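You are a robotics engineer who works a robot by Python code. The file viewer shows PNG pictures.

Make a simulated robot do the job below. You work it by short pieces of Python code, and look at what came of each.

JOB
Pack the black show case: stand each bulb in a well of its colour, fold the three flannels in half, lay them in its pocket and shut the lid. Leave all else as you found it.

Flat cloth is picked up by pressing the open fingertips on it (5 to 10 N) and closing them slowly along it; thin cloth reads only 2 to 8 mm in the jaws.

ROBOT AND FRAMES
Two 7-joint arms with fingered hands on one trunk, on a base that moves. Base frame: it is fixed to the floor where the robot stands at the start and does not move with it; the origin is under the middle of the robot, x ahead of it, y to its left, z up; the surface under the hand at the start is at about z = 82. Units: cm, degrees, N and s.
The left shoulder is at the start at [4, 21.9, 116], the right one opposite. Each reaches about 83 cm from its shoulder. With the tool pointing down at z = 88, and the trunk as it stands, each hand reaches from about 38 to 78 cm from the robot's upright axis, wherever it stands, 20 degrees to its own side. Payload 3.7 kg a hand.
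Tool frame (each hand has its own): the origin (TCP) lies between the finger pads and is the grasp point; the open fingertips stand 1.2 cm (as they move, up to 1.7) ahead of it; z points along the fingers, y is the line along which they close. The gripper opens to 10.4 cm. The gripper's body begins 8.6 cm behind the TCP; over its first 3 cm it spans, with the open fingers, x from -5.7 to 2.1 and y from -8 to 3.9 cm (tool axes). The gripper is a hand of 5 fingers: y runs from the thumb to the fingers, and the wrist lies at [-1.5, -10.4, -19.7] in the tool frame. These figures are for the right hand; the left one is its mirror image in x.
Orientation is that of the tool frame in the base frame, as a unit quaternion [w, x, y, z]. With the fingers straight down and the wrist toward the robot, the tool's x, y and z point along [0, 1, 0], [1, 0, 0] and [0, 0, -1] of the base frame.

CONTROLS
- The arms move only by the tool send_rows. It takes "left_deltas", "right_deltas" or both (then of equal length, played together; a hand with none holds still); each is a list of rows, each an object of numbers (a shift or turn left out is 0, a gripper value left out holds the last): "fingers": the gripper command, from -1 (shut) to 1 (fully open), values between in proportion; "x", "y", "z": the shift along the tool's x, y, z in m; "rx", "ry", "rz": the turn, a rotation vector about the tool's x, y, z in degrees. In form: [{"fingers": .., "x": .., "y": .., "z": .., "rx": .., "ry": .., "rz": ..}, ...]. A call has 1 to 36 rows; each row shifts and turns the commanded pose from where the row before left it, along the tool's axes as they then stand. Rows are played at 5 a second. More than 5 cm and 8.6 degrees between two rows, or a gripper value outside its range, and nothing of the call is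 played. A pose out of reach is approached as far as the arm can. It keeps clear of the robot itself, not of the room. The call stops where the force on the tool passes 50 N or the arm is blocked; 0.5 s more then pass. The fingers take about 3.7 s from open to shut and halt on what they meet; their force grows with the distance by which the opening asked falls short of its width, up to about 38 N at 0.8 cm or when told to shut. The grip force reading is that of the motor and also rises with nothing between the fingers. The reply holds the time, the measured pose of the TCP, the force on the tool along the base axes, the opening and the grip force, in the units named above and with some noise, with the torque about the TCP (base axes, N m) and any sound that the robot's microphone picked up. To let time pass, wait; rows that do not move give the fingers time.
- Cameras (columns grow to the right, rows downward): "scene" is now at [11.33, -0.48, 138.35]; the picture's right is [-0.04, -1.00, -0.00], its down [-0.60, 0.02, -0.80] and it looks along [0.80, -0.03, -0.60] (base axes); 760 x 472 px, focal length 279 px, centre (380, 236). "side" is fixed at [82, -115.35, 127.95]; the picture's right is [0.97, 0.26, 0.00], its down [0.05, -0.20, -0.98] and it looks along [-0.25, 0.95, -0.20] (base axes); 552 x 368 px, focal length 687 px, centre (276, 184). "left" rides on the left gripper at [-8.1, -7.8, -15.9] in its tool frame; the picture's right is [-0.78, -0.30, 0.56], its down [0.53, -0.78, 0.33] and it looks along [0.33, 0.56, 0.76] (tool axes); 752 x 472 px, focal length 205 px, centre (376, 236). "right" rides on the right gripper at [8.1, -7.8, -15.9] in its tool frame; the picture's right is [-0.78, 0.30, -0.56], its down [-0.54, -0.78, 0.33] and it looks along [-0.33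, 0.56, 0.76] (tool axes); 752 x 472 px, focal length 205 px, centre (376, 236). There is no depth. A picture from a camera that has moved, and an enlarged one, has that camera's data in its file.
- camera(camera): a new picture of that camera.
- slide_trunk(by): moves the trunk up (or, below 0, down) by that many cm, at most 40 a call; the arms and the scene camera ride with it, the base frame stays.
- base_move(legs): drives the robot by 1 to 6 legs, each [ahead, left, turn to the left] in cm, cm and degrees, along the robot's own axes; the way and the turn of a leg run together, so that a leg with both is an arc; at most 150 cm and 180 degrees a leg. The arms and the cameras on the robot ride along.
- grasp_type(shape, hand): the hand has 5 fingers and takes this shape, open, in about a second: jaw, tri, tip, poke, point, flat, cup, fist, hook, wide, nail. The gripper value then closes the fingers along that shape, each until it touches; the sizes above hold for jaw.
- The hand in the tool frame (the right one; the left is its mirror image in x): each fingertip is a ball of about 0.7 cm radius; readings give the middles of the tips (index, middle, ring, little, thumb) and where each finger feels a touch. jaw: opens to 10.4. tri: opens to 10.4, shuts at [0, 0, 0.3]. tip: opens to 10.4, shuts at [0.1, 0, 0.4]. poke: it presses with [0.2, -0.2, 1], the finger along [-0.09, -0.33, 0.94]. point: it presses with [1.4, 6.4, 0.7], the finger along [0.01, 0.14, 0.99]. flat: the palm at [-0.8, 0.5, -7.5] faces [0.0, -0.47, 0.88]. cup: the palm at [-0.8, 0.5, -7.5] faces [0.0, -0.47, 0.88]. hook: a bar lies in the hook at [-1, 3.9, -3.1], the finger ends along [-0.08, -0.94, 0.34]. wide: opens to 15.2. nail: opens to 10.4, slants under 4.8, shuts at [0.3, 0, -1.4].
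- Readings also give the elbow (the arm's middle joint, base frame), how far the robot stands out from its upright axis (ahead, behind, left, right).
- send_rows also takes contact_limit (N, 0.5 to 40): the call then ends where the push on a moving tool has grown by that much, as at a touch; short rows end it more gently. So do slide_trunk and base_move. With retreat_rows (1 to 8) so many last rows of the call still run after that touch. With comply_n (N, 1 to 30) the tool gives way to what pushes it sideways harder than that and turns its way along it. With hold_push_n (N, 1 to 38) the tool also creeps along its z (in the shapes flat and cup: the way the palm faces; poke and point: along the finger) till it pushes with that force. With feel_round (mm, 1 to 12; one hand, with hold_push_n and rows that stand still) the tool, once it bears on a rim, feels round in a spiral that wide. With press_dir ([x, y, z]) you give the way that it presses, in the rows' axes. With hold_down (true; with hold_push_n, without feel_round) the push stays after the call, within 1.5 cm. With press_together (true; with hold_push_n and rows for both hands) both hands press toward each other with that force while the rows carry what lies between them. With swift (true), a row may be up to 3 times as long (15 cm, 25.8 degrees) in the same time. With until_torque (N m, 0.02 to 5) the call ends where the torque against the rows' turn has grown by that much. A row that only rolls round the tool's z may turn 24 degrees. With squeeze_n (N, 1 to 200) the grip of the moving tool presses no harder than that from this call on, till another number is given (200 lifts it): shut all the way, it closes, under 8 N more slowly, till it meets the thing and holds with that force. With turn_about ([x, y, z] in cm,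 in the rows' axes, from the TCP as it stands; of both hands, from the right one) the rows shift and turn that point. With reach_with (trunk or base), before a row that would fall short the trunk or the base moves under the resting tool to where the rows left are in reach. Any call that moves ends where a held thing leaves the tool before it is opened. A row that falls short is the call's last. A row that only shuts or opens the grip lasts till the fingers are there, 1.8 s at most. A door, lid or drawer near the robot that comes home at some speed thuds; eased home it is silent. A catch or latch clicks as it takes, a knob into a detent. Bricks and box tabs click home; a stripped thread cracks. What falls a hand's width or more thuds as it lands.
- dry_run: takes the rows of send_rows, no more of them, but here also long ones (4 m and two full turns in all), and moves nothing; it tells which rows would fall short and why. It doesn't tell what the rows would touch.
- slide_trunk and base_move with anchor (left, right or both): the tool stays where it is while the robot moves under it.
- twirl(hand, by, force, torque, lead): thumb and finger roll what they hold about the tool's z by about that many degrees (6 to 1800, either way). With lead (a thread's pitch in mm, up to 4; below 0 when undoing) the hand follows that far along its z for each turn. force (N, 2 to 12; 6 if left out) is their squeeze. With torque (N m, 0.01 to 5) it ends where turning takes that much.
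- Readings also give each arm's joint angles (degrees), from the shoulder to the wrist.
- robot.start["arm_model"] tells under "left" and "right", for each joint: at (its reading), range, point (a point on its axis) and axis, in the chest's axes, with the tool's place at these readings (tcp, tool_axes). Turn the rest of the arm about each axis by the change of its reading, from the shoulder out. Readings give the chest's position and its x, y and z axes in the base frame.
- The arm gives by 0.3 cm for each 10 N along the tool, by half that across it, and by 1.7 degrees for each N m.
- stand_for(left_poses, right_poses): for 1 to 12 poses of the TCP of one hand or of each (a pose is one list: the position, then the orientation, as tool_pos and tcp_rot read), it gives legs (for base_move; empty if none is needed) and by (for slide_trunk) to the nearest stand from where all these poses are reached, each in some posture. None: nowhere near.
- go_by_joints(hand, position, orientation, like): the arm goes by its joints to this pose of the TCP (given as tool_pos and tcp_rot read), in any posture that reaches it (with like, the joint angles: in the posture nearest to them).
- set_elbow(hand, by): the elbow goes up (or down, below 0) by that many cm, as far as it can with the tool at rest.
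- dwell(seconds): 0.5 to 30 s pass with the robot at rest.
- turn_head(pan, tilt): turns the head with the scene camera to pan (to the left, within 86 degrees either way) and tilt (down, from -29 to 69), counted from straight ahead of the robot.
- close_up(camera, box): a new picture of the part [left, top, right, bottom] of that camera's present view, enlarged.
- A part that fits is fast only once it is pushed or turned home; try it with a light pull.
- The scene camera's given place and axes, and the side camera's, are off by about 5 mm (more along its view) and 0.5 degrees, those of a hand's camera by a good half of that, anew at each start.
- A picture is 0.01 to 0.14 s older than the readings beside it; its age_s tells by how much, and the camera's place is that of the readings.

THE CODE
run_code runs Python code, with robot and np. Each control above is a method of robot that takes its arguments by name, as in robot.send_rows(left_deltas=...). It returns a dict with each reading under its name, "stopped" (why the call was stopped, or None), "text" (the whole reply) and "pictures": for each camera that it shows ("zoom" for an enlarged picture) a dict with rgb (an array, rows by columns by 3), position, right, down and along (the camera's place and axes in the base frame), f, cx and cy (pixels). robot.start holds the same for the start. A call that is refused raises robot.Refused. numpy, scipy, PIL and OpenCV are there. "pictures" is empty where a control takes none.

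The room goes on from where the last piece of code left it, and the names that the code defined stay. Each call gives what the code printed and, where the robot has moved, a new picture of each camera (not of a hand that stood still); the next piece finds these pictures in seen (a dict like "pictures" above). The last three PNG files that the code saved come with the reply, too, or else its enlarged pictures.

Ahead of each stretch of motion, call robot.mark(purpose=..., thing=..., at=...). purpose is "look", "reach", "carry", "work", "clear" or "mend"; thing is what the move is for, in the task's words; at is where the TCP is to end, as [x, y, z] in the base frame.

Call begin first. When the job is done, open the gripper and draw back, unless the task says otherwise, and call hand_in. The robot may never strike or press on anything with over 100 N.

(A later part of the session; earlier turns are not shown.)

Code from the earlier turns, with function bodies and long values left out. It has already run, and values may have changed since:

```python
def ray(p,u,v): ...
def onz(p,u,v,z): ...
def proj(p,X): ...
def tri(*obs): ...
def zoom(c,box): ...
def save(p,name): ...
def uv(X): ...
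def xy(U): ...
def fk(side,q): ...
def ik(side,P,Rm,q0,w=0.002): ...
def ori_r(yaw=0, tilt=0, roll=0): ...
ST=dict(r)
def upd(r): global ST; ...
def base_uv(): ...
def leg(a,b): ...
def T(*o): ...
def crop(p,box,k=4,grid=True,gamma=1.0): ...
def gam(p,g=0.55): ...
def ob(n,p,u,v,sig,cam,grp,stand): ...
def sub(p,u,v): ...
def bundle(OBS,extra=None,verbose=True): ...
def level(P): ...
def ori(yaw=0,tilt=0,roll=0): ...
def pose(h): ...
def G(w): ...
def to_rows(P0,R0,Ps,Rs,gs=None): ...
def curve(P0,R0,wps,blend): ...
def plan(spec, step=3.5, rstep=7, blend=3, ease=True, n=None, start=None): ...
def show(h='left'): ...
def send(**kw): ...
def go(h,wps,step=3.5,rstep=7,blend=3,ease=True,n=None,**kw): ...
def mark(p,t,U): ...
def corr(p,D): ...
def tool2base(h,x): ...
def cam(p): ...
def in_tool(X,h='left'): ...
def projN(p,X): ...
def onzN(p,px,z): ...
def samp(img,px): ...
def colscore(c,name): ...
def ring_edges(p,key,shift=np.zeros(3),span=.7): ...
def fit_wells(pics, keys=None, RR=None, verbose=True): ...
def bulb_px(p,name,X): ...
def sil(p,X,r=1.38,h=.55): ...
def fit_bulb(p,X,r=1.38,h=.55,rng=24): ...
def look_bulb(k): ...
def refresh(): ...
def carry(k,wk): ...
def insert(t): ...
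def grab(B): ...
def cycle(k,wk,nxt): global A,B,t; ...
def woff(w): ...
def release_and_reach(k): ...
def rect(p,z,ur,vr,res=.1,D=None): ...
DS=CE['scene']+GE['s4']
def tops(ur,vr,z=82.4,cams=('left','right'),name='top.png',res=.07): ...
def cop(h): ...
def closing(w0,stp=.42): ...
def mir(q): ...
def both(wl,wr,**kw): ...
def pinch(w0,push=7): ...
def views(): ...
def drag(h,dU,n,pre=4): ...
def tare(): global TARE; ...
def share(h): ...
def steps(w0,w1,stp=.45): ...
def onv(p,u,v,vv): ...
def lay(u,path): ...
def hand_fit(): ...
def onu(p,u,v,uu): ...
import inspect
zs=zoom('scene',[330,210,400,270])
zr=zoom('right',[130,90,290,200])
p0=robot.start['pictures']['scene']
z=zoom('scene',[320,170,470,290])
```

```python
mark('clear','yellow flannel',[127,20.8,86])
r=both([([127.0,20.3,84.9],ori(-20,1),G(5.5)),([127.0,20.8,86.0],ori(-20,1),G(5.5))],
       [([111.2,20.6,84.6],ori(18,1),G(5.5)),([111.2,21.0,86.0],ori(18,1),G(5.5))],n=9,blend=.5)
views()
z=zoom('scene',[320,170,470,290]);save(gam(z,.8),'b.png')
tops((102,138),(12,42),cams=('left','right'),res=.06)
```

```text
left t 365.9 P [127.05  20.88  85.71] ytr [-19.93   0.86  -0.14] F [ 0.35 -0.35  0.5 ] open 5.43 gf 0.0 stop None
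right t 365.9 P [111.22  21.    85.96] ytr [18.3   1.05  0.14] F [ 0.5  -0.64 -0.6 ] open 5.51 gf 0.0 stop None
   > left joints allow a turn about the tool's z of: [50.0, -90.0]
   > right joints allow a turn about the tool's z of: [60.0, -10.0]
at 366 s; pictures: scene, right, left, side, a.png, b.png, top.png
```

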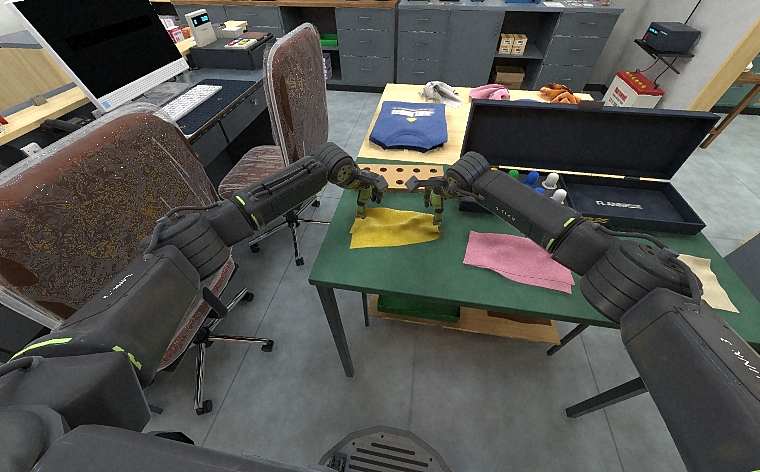

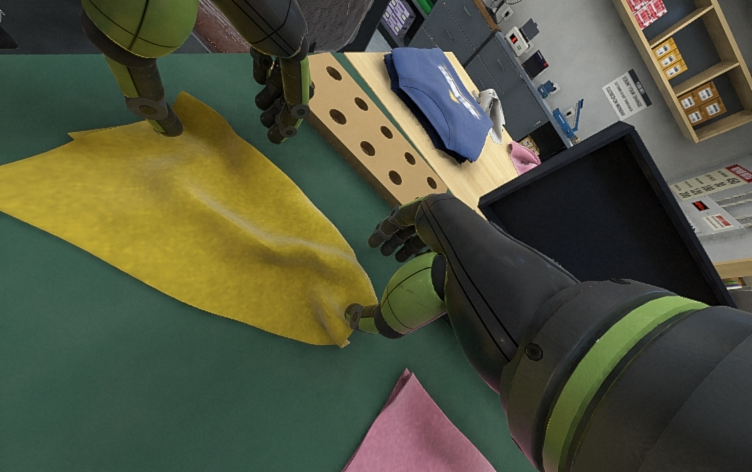

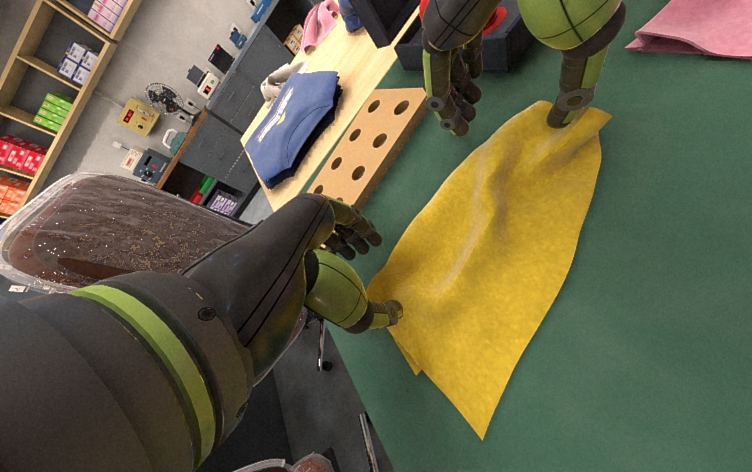

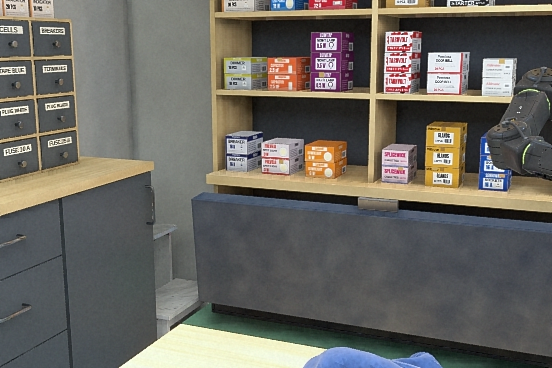

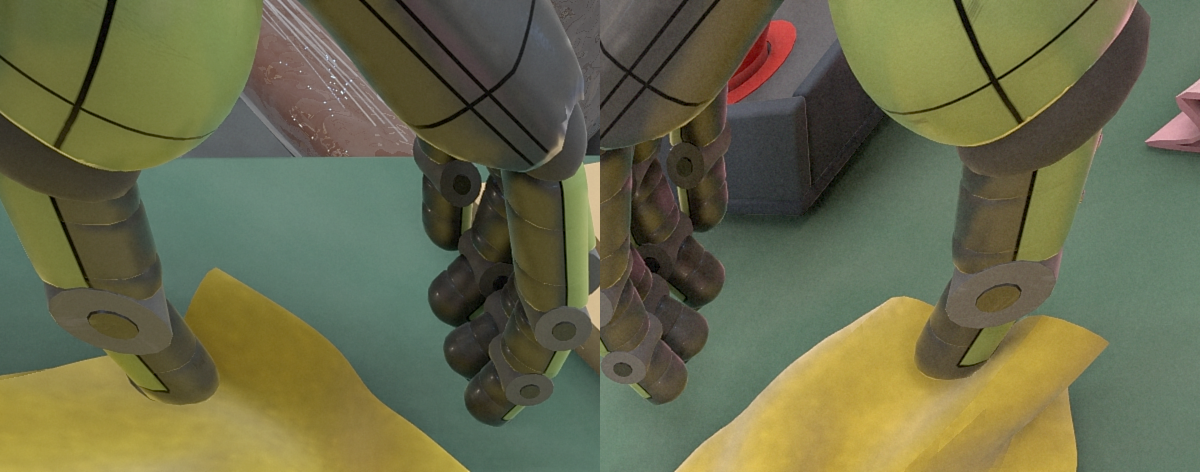

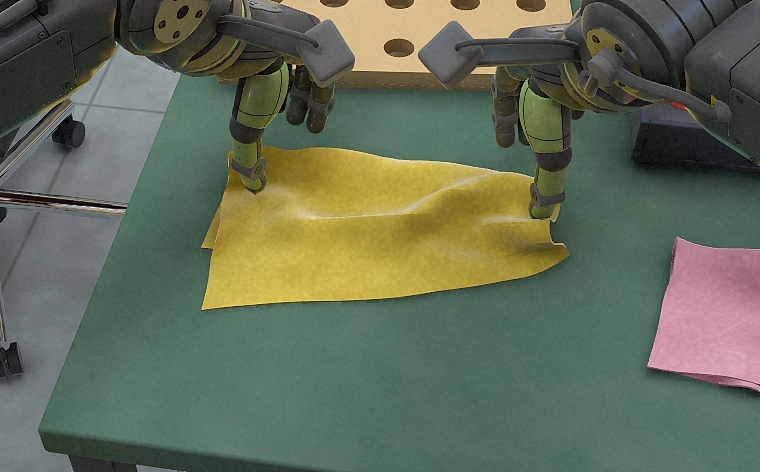

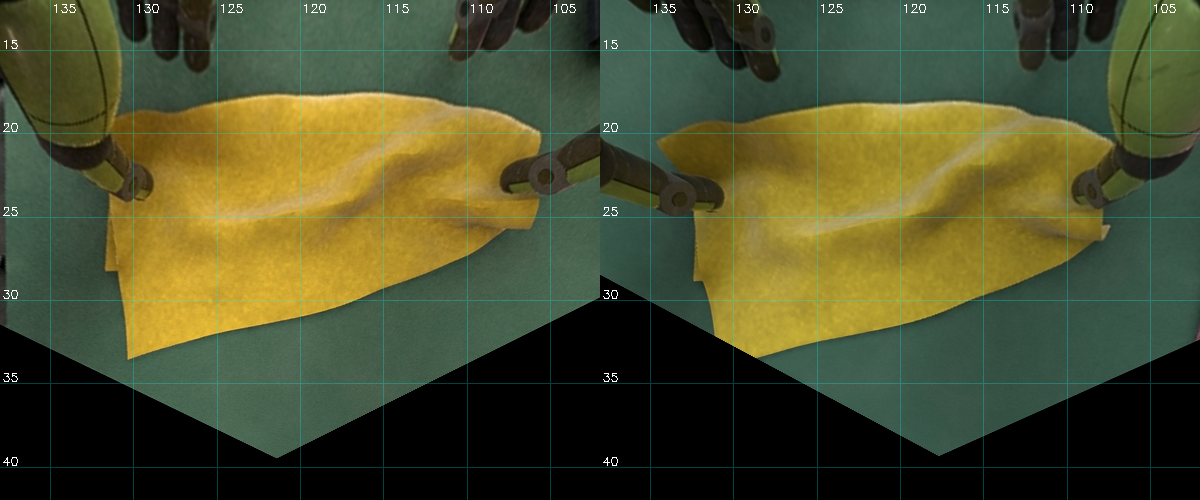

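```python
z=zoom('scene',[400,190,460,250]);save(gam(z,.8),'a.png')
z=zoom('right',[280,250,420,370]);save(gam(z,.7),'b.png')
z=zoom('left',[480,70,640,200]);save(gam(z,.7),'c.png')
for h in('left','right'):
    P,R=pose(h);print(h,np.array(ST[h+'_fingertips'])@R.T+P)
```

```text
left [[125.27  17.82  85.33]
 [126.95  17.18  85.41]
 [128.33  16.6   85.76]
 [129.77  15.9   86.99]
 [128.27  24.34  85.37]]
right [[112.83  17.89  85.61]
 [111.28  17.33  85.65]
 [109.75  16.81  86.02]
 [108.33  16.08  87.18]
 [110.1   24.42  85.65]]
at 366 s; pictures: a.png, b.png, c.png
```

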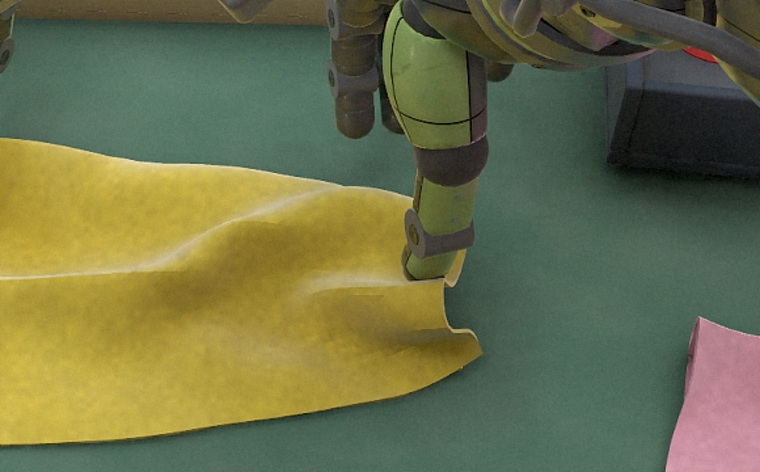

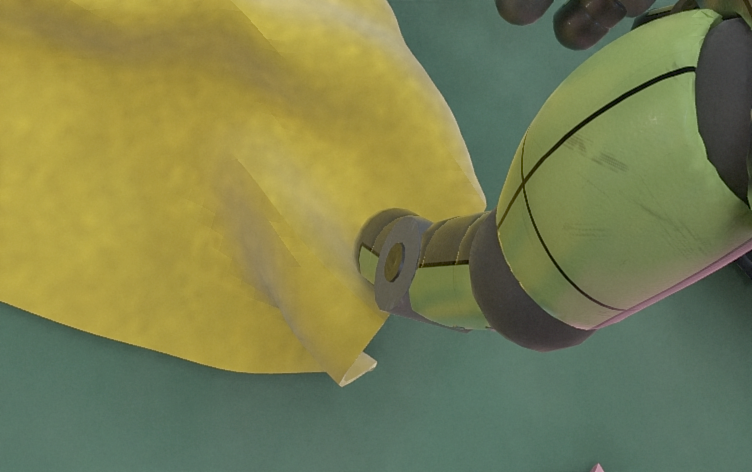

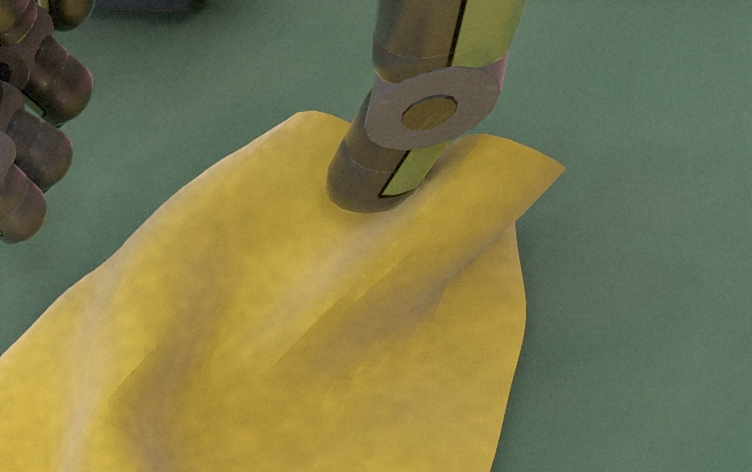

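```python
Rr=ori(18,-8)
tips=np.array(ST['right_fingertips']);mid=tips[1]
Pt=np.array([112.3,27.0,83.35])-Rr@mid
print(Pt, tips@Rr.T+Pt)
mark('reach','yellow flannel',Pt)
r=go('right',[([111.2,21.5,88.3],ori(18,0)),([111.6,Pt[1]-.5,88.2],Rr),(Pt+[0,0,1.5],Rr),(Pt,Rr)],step=2.5,blend=1.5)
mark('work','yellow flannel',Pt+[-.8,4.6,0])
r=send(right_deltas=drag('right',[-.8,4.6,0],9,pre=3),hold_push_n=5)
z=zoom('scene',[320,170,470,290]);save(gam(z,.8),'b.png')
tops((102,138),(12,42),cams=('left','right'),res=.06)
```

```text
[112.29  30.58  84.2 ] [[113.86  27.55  83.32]
 [112.3   27.    83.35]
 [110.79  26.43  83.71]
 [109.42  25.54  84.82]
 [111.19  34.01  84.47]]
right t 368.0 P [112.26  30.55  84.26] ytr [17.86 -8.06 -0.01] F [ 0.65 -0.31 -0.3 ] open 5.51 gf 0.1 stop None
   > right joints allow a turn about the tool's z of: [90.0, -20.0]
right t 370.9 P [111.46  35.15  83.98] ytr [17.87 -7.59  0.07] F [ 0.72 -2.22  3.6 ] open 5.64 gf 0.0 stop None
   > right joints allow a turn about the tool's z of: [110.0, -30.0]
at 371 s; pictures: scene, right, side, b.png, top.png
```

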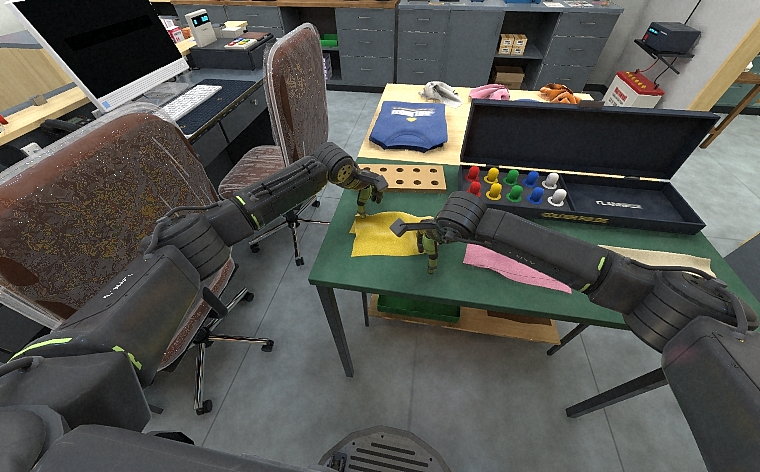

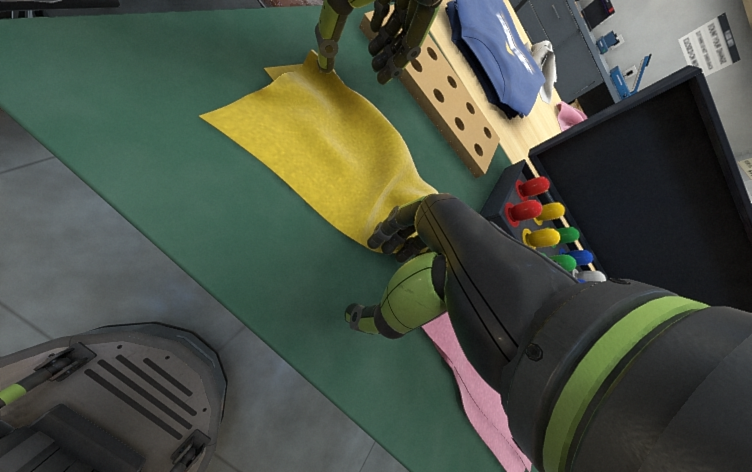

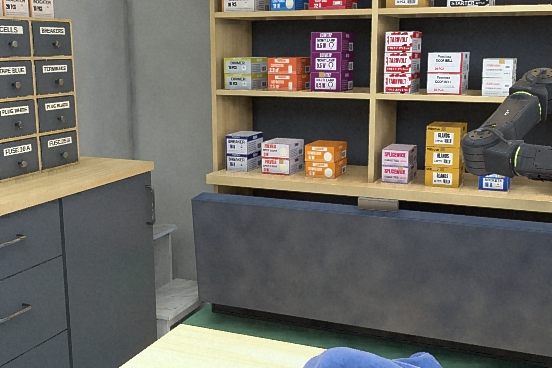

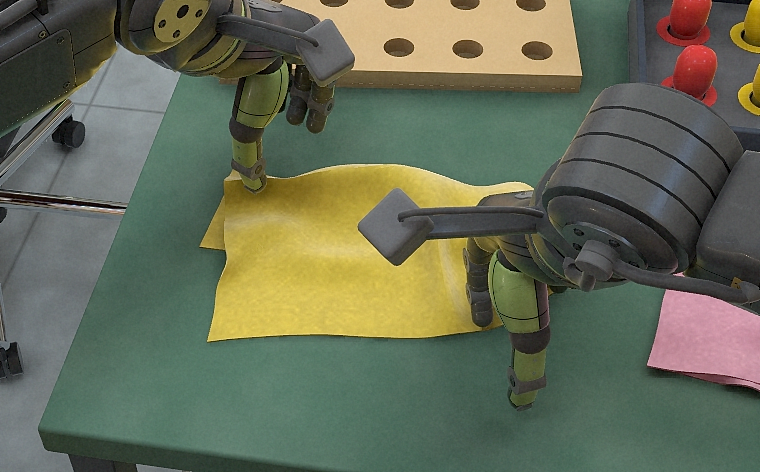

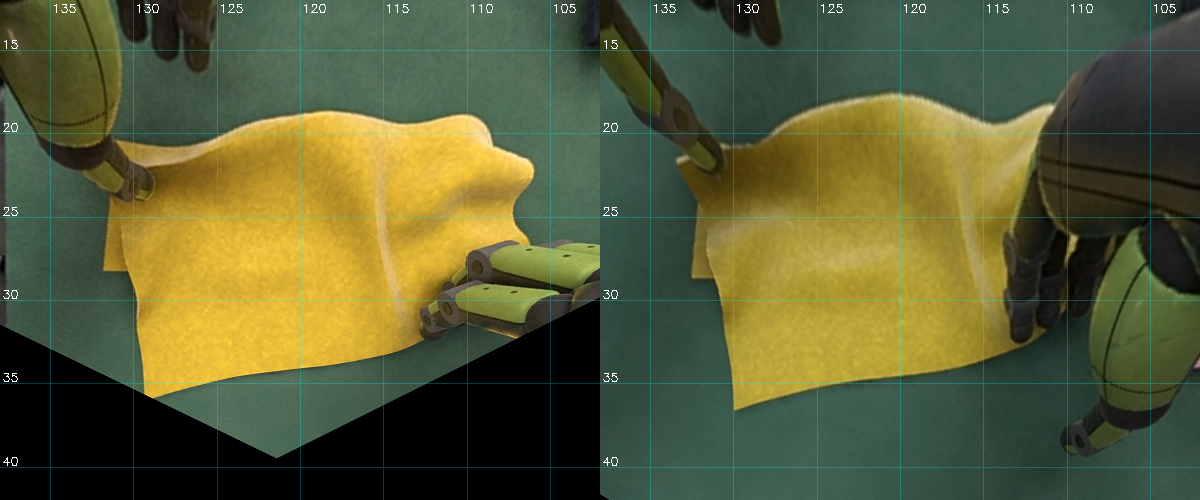

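```python
zl=zoom('left',[470,70,690,250]);save(gam(zl,.7),'a.png')
zr=zoom('right',[250,20,470,260]);save(gam(zr,.7),'b.png')
save(gam(robot.camera(camera='left')['pictures']['left'],.8),'c.png')
```

```text
at 371 s; pictures: a.png, b.png, c.png
```

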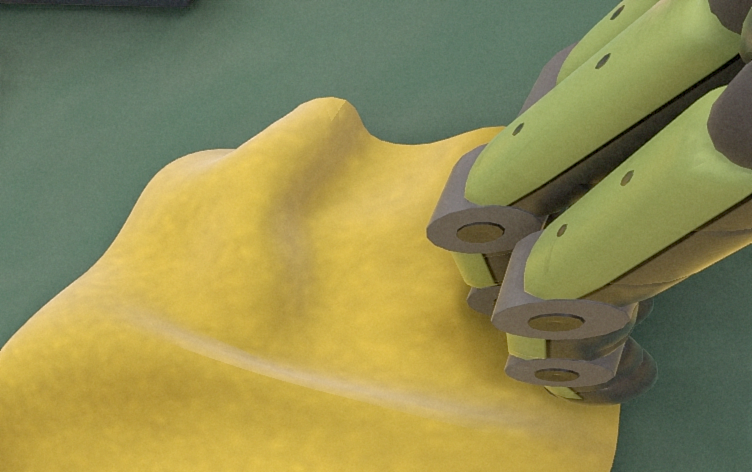

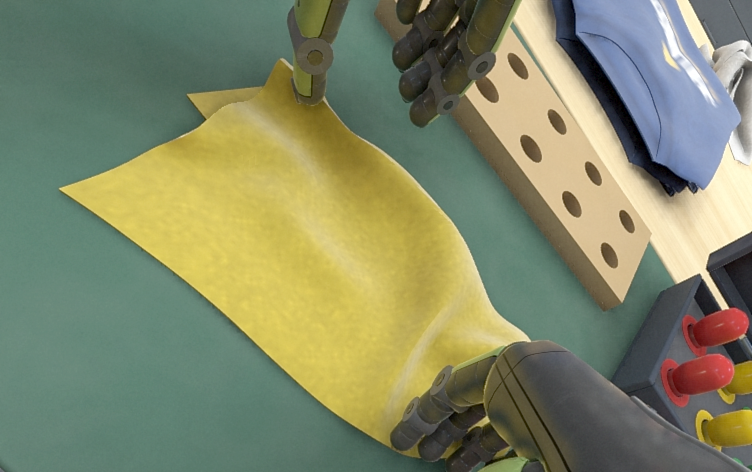

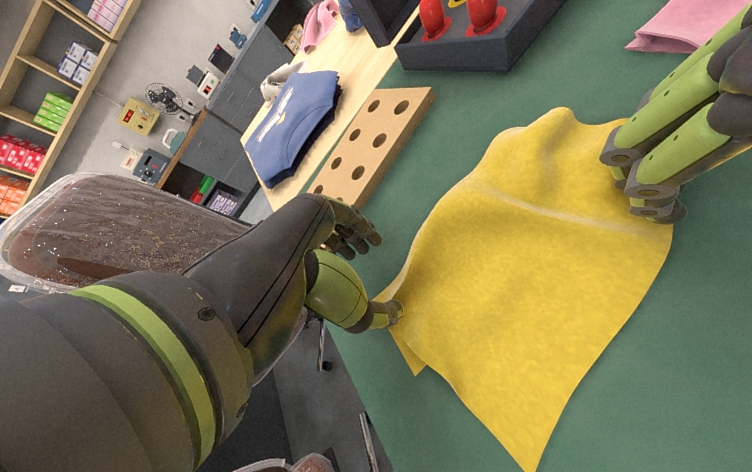

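```python
sc=corr(robot.camera(camera='scene')['pictures']['scene'],DS)
zb=corr(zoom('scene',[320,170,470,290]),DS)
print('block base',uv(onz(zb,580,91,82.25)),uv(onz(zb,400,88,82.25)))
RL=ori(-20,0.5);RR=ori(18,0.5)
PLt=np.array([127.3,21.9,83.9]);PRt=np.array([111.4,20.3,83.9])
mark('reach','yellow flannel',PLt)
PL,_=pose('left');PR,_=pose('right')
r=both([(PL+[0,0.1,1.2],RL,G(7)),(PL+[0.1,0.5,2.0],RL,G(7)),(PLt+[0,0,3.6],RL,G(7)),(PLt,RL,G(7))],
       [(PR+[0,-.5,4.5],ori(18,-5),G(7)),([111.3,27,89],ori(18,-2),G(7)),(PRt+[0,0,4.6],RR,G(7)),(PRt,RR,G(7))],step=2.4,blend=1.5)
views()
z=zoom('scene',[320,170,470,290]);save(gam(z,.8),'b.png')
tops((102,138),(10,40),cams=('left','right'),res=.06)
for h in('left','right'):
    P,R=pose(h);print(h,np.array(ST[h+'_fingertips'])@R.T+P)
```

```text
block base [106.88   7.56  82.25] [120.72   9.41  82.25]
left t 373.8 P [127.35  21.91  83.84] ytr [-20.18   0.7    0.06] F [ 0.38 -0.55  0.4 ] open 7.02 gf 0.1 stop None
right t 373.8 P [111.42  20.39  83.59] ytr [17.96 -0.25 -0.21] F [ 0.98 -1.17  1.9 ] open 7.1 gf 0.0 stop None
   > left joints allow a turn about the tool's z of: [50.0, -90.0]
   > right joints allow a turn about the tool's z of: [50.0, -10.0]
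left [[125.28  18.2   83.44]
 [126.94  17.48  83.53]
 [128.44  17.    83.83]
 [129.71  16.34  85.19]
 [128.85  25.88  83.48]]
right [[113.26  16.62  83.18]
 [111.69  15.99  83.17]
 [110.12  15.5   83.59]
 [108.75  14.8   84.86]
 [110.07  24.45  83.3 ]]
at 374 s; pictures: scene, right, left, side, a.png, b.png, top.png
```

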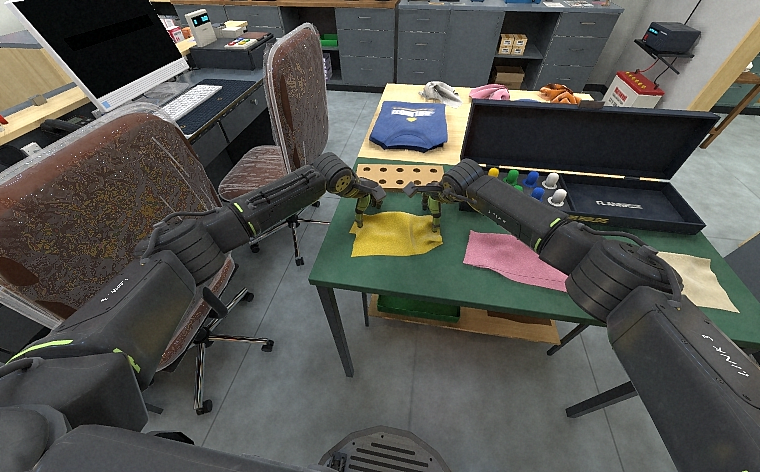

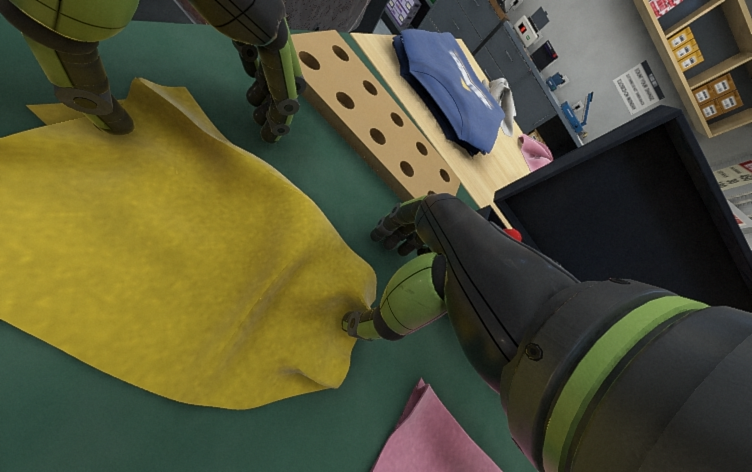

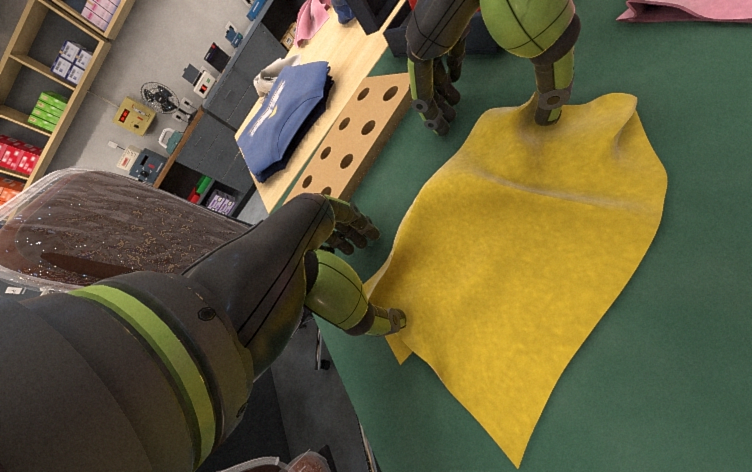

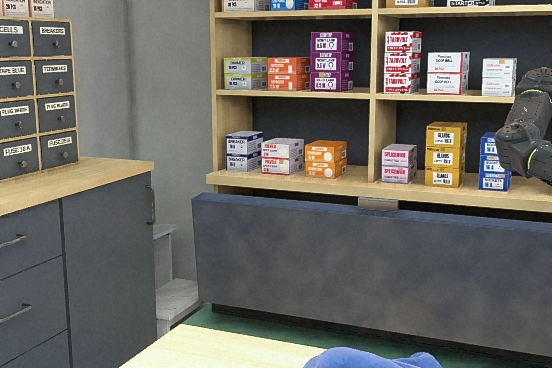

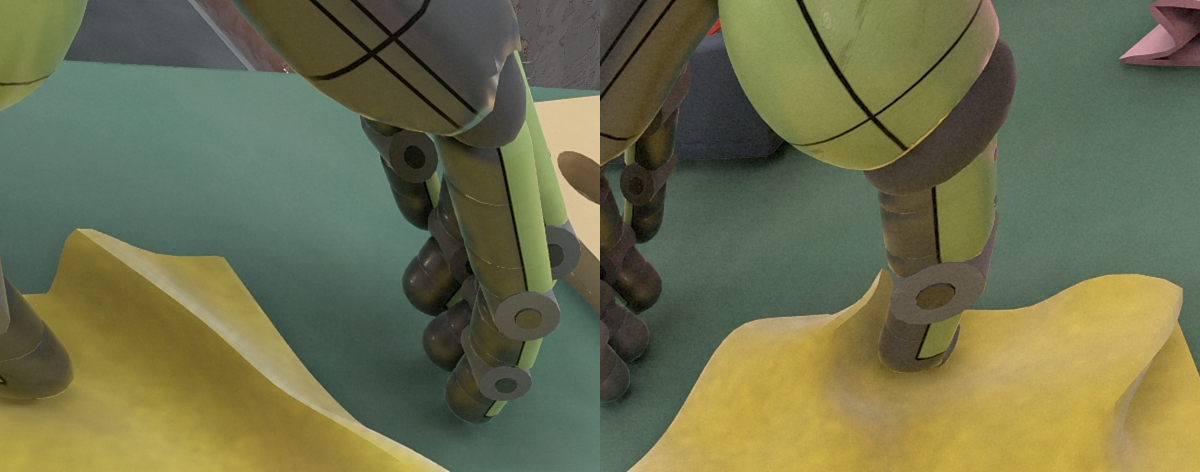

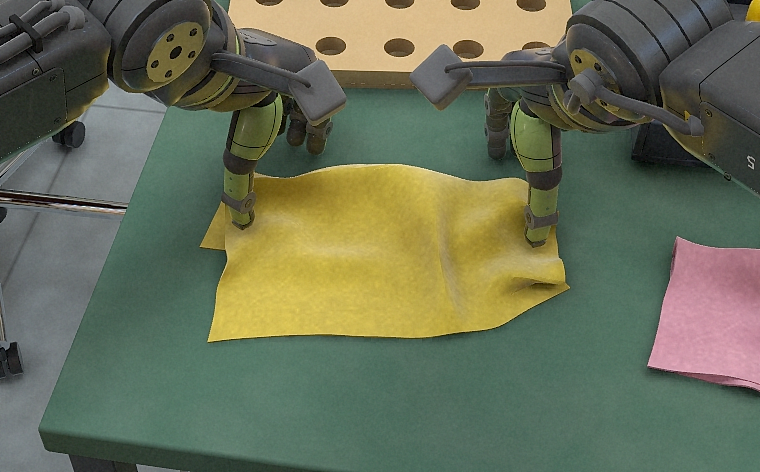

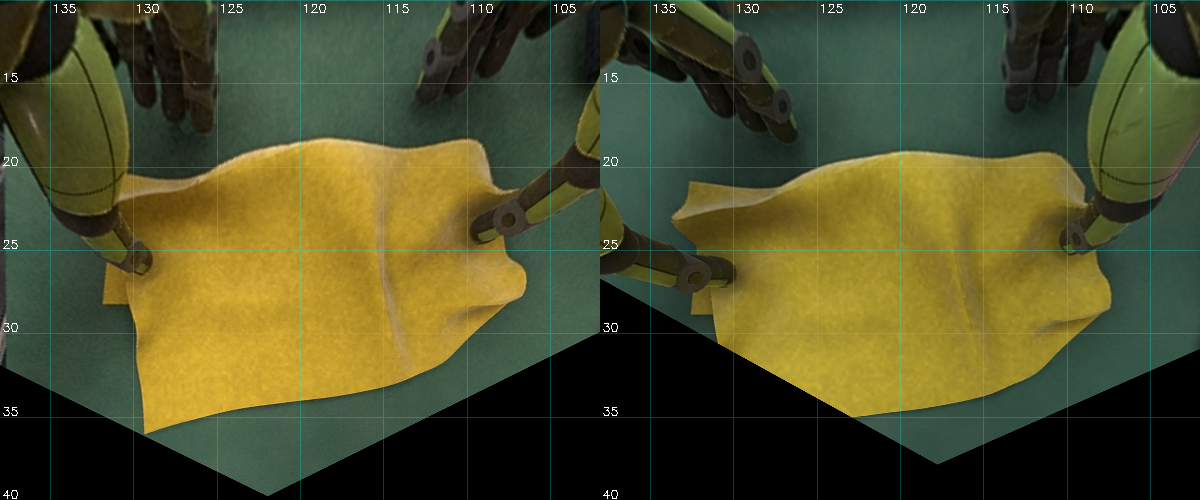

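```python
mark('work','yellow flannel',PLt)
rows=[{}]*3+steps(7,3.2)
r=send(left_deltas=rows,right_deltas=rows,hold_push_n=6,squeeze_n=15)
views()
z=zoom('scene',[320,170,470,290]);save(gam(z,.8),'b.png')
tops((102,138),(10,40),cams=('left','right'),res=.06)
for h in('left','right'):
    P,R=pose(h);print(h,np.array(ST[h+'_fingertips'])@R.T+P)
```

```text
left t 379.6 P [127.39  21.87  83.56] ytr [-20.15   0.36  -0.03] F [ 0.04 -0.3   1.1 ] open 2.94 gf 9.9 stop stopped in row 11 (right hand): the held thing left the tool; the commanded pose is now the measured one
right t 379.6 P [111.61  20.29  83.62] ytr [18.07 -0.13 -0.22] F [ 1.28 -2.54  4.2 ] open 3.13 gf 0.1 stop stopped in row 11 (right hand): the held thing left the tool; the commanded pose is now the measured one
   > left_mean force: [0.52, 0.72, 5.63]
   > right_mean force: [0.58, -0.06, 5.52]
   > left joints allow a turn about the tool's z of: [50.0, -90.0]
   > right joints allow a turn about the tool's z of: [50.0, -10.0]
   > stopped in row 11 (right hand): the held thing left the tool; the commanded pose is now the measured one
left [[126.29  20.54  83.3 ]
 [127.72  19.49  83.33]
 [129.38  19.08  83.58]
 [130.71  18.43  84.8 ]
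 [127.83  23.09  83.63]]
right [[112.84  18.28  83.23]
 [111.34  17.75  83.18]
 [109.69  17.15  83.65]
 [108.32  16.54  84.86]
 [110.84  22.45  83.42]]
at 380 s; pictures: scene, right, left, side, a.png, b.png, top.png
```

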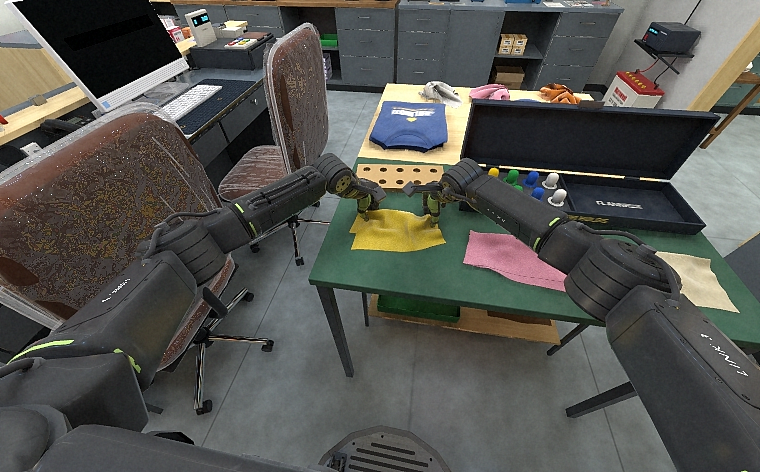

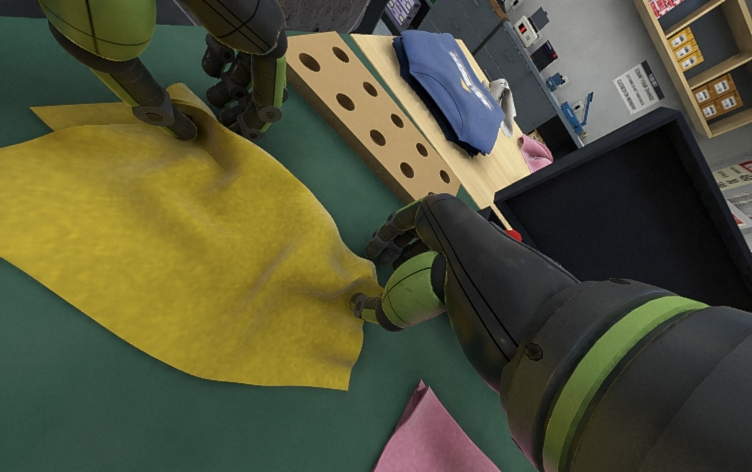

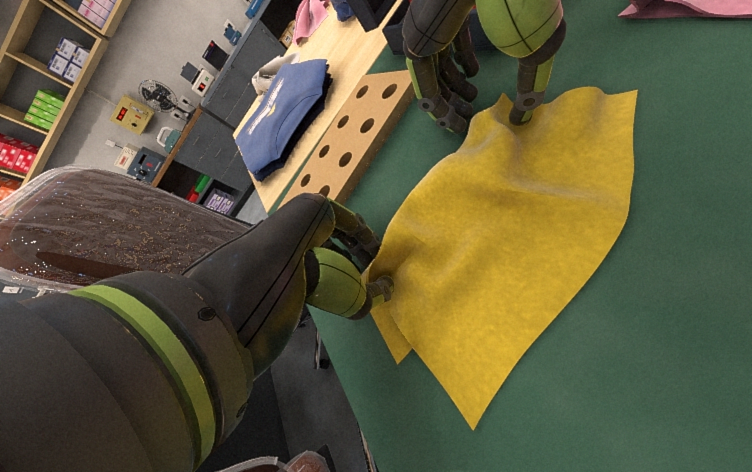

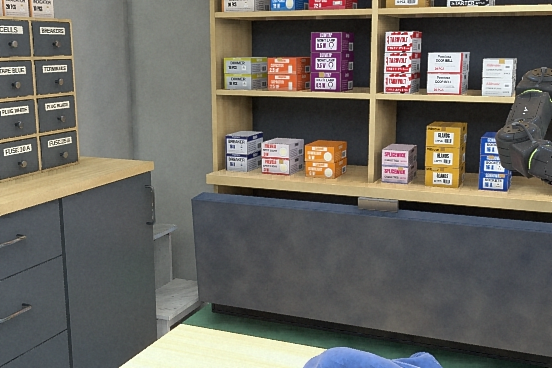

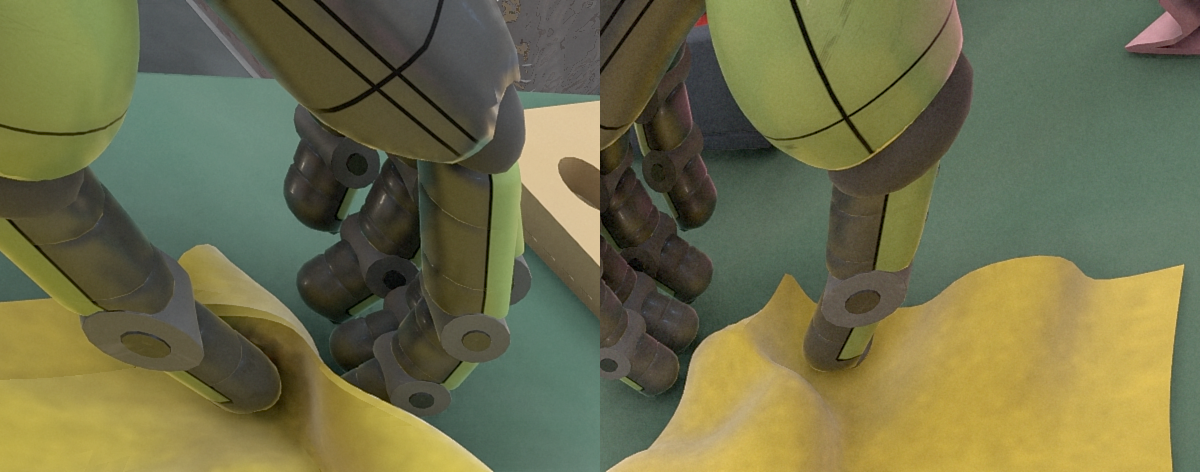

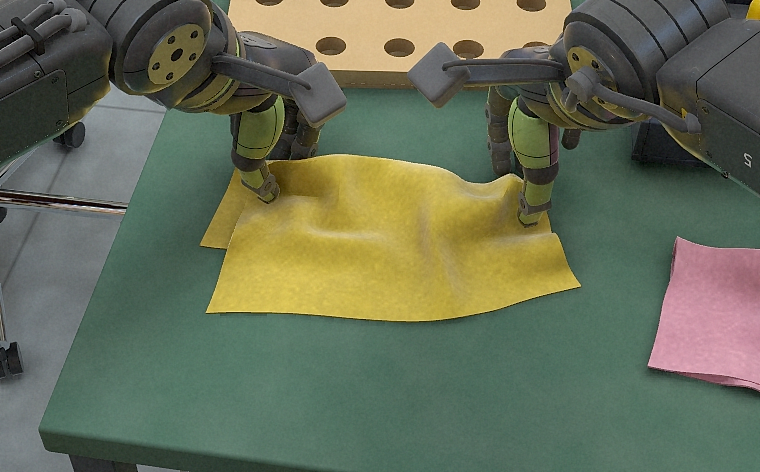

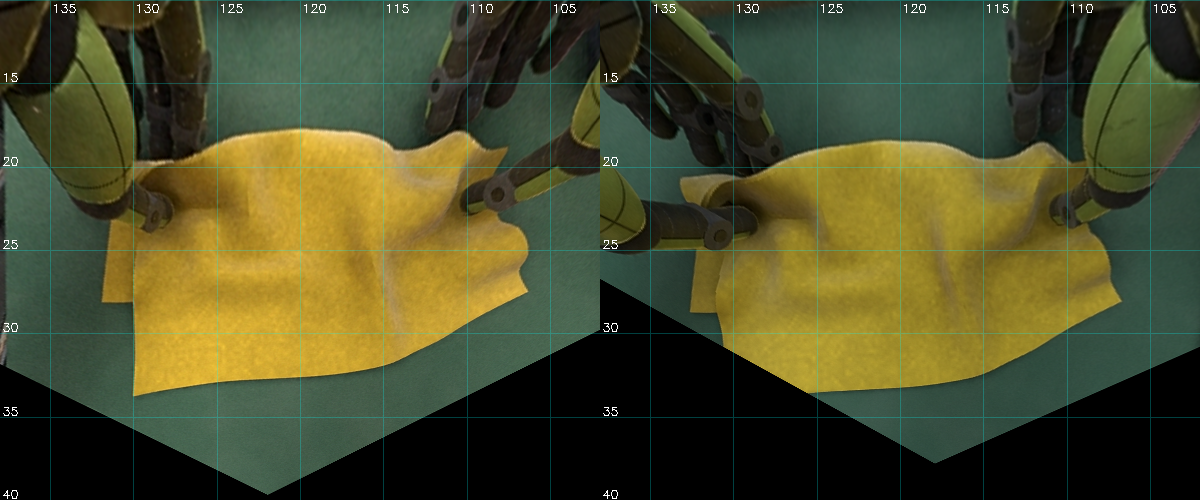

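```python
PL,_=pose('left')
mark('work','yellow flannel',PL+[0.3,-2.4,0])
rl=drag('left',[0.3,-2.4,0],6,pre=2)
r=send(left_deltas=rl,right_deltas=[{}]*len(rl),hold_push_n=6)
views()
z=zoom('scene',[320,170,470,290]);save(gam(z,.8),'b.png')
tops((102,138),(10,40),cams=('left','right'),res=.06)
for h in('left','right'):
    P,R=pose(h);print(h,np.array(ST[h+'_fingertips'])@R.T+P)
```

```text
left t 382.4 P [127.46  19.57  83.68] ytr [-20.15   0.14  -0.08] F [-0.43  1.56  5.9 ] open 3.29 gf 0.0 stop None
right t 382.4 P [111.52  20.4   83.62] ytr [18.07 -0.25 -0.21] F [0.45 0.37 5.2 ] open 3.27 gf 0.0 stop None
   > left joints allow a turn about the tool's z of: [40.0, -80.0]
   > right joints allow a turn about the tool's z of: [50.0, -10.0]
left [[126.07  17.63  83.35]
 [127.67  17.06  83.33]
 [129.35  16.28  83.66]
 [130.65  15.78  84.9 ]
 [128.43  22.08  83.39]]
right [[112.75  18.4   83.23]
 [111.25  17.87  83.17]
 [109.6   17.26  83.64]
 [108.24  16.66  84.85]
 [110.74  22.78  83.4 ]]
at 383 s; pictures: scene, left, side, a.png, b.png, top.png
```

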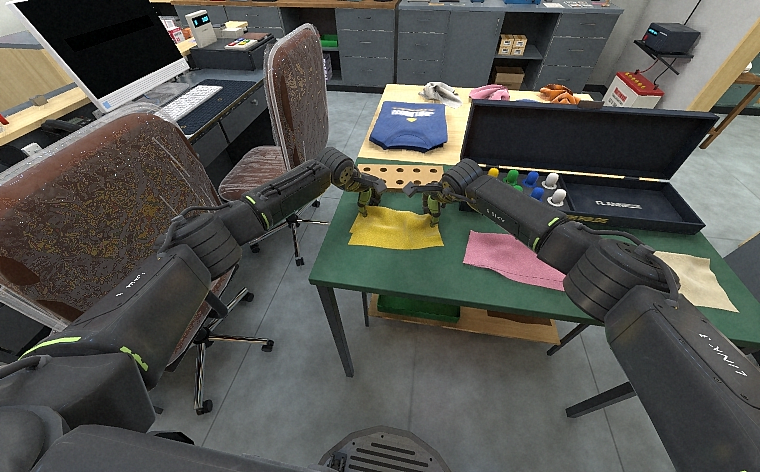

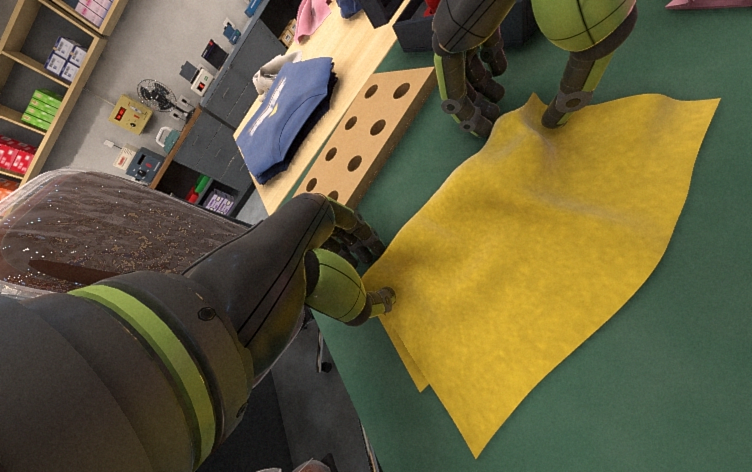

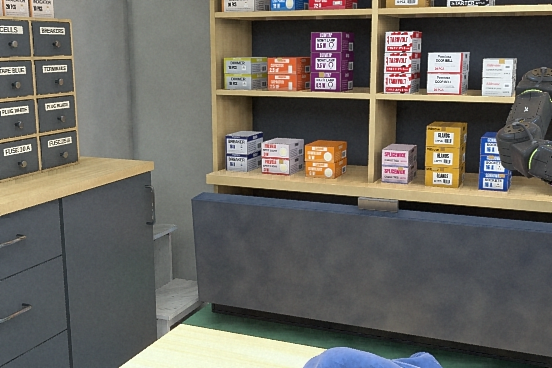

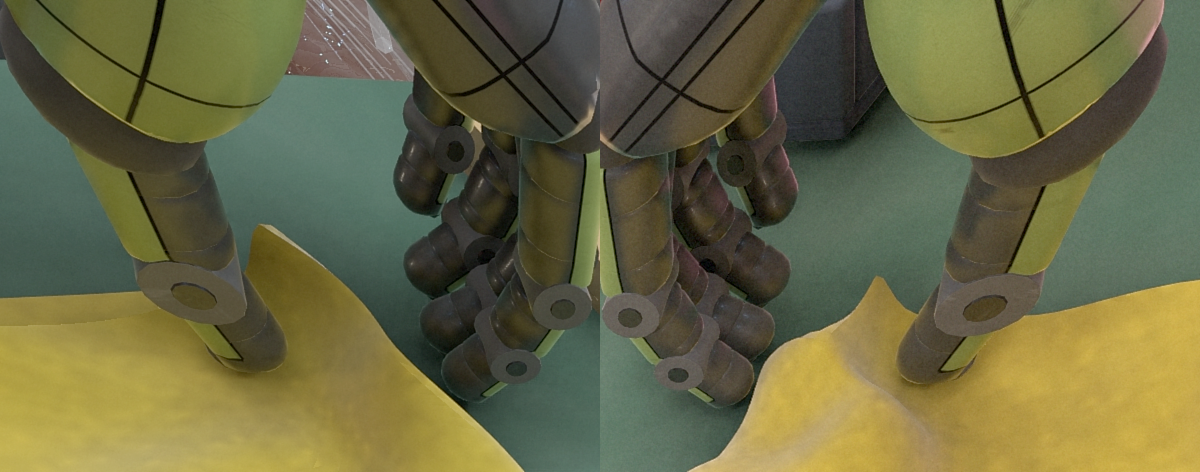

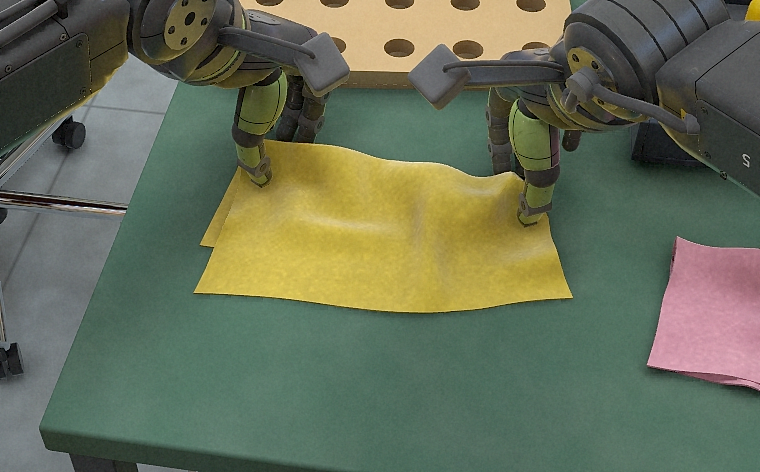

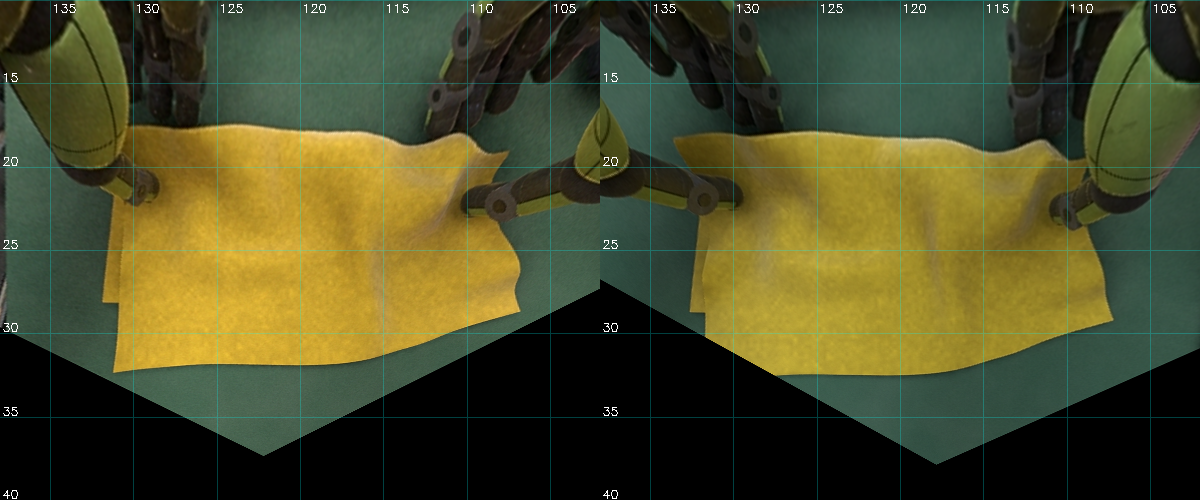

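```python
rows=[dict(fingers=-1,z=2e-5)]+[{}]*6
r=send(left_deltas=rows,right_deltas=rows,hold_push_n=6,squeeze_n=15)
views()
z=zoom('scene',[320,170,470,290]);save(gam(z,.8),'b.png')
tops((102,138),(10,40),cams=('left','right'),res=.06)
for h in('left','right'):
    P,R=pose(h);print(h,np.array(ST[h+'_fingertips'])@R.T+P)
```

```text
left t 386.7 P [127.55  19.51  83.7 ] ytr [-20.18   0.33   0.08] F [0.27 0.95 5.7 ] open 0.0 gf 14.9 stop None
right t 386.7 P [111.53  20.36  83.61] ytr [17.96 -0.13 -0.22] F [-0.35  1.06  6.5 ] open 0.0 gf 15.2 stop None
   > left_mean force: [0.8, 1.49, 6.0]
   > right_mean force: [-0.03, 0.79, 6.2]
   > left joints allow a turn about the tool's z of: [40.0, -80.0]
   > right joints allow a turn about the tool's z of: [50.0, -10.0]
left [[127.14  19.76  83.44]
 [128.66  19.28  83.38]
 [130.21  18.55  83.74]
 [131.5   17.76  84.95]
 [128.11  21.01  83.42]]
right [[112.41  20.79  83.23]
 [110.42  20.39  83.25]
 [108.79  19.53  83.64]
 [107.59  18.94  84.78]
 [111.17  21.91  83.36]]
at 387 s; pictures: scene, right, left, side, a.png, b.png, top.png
```

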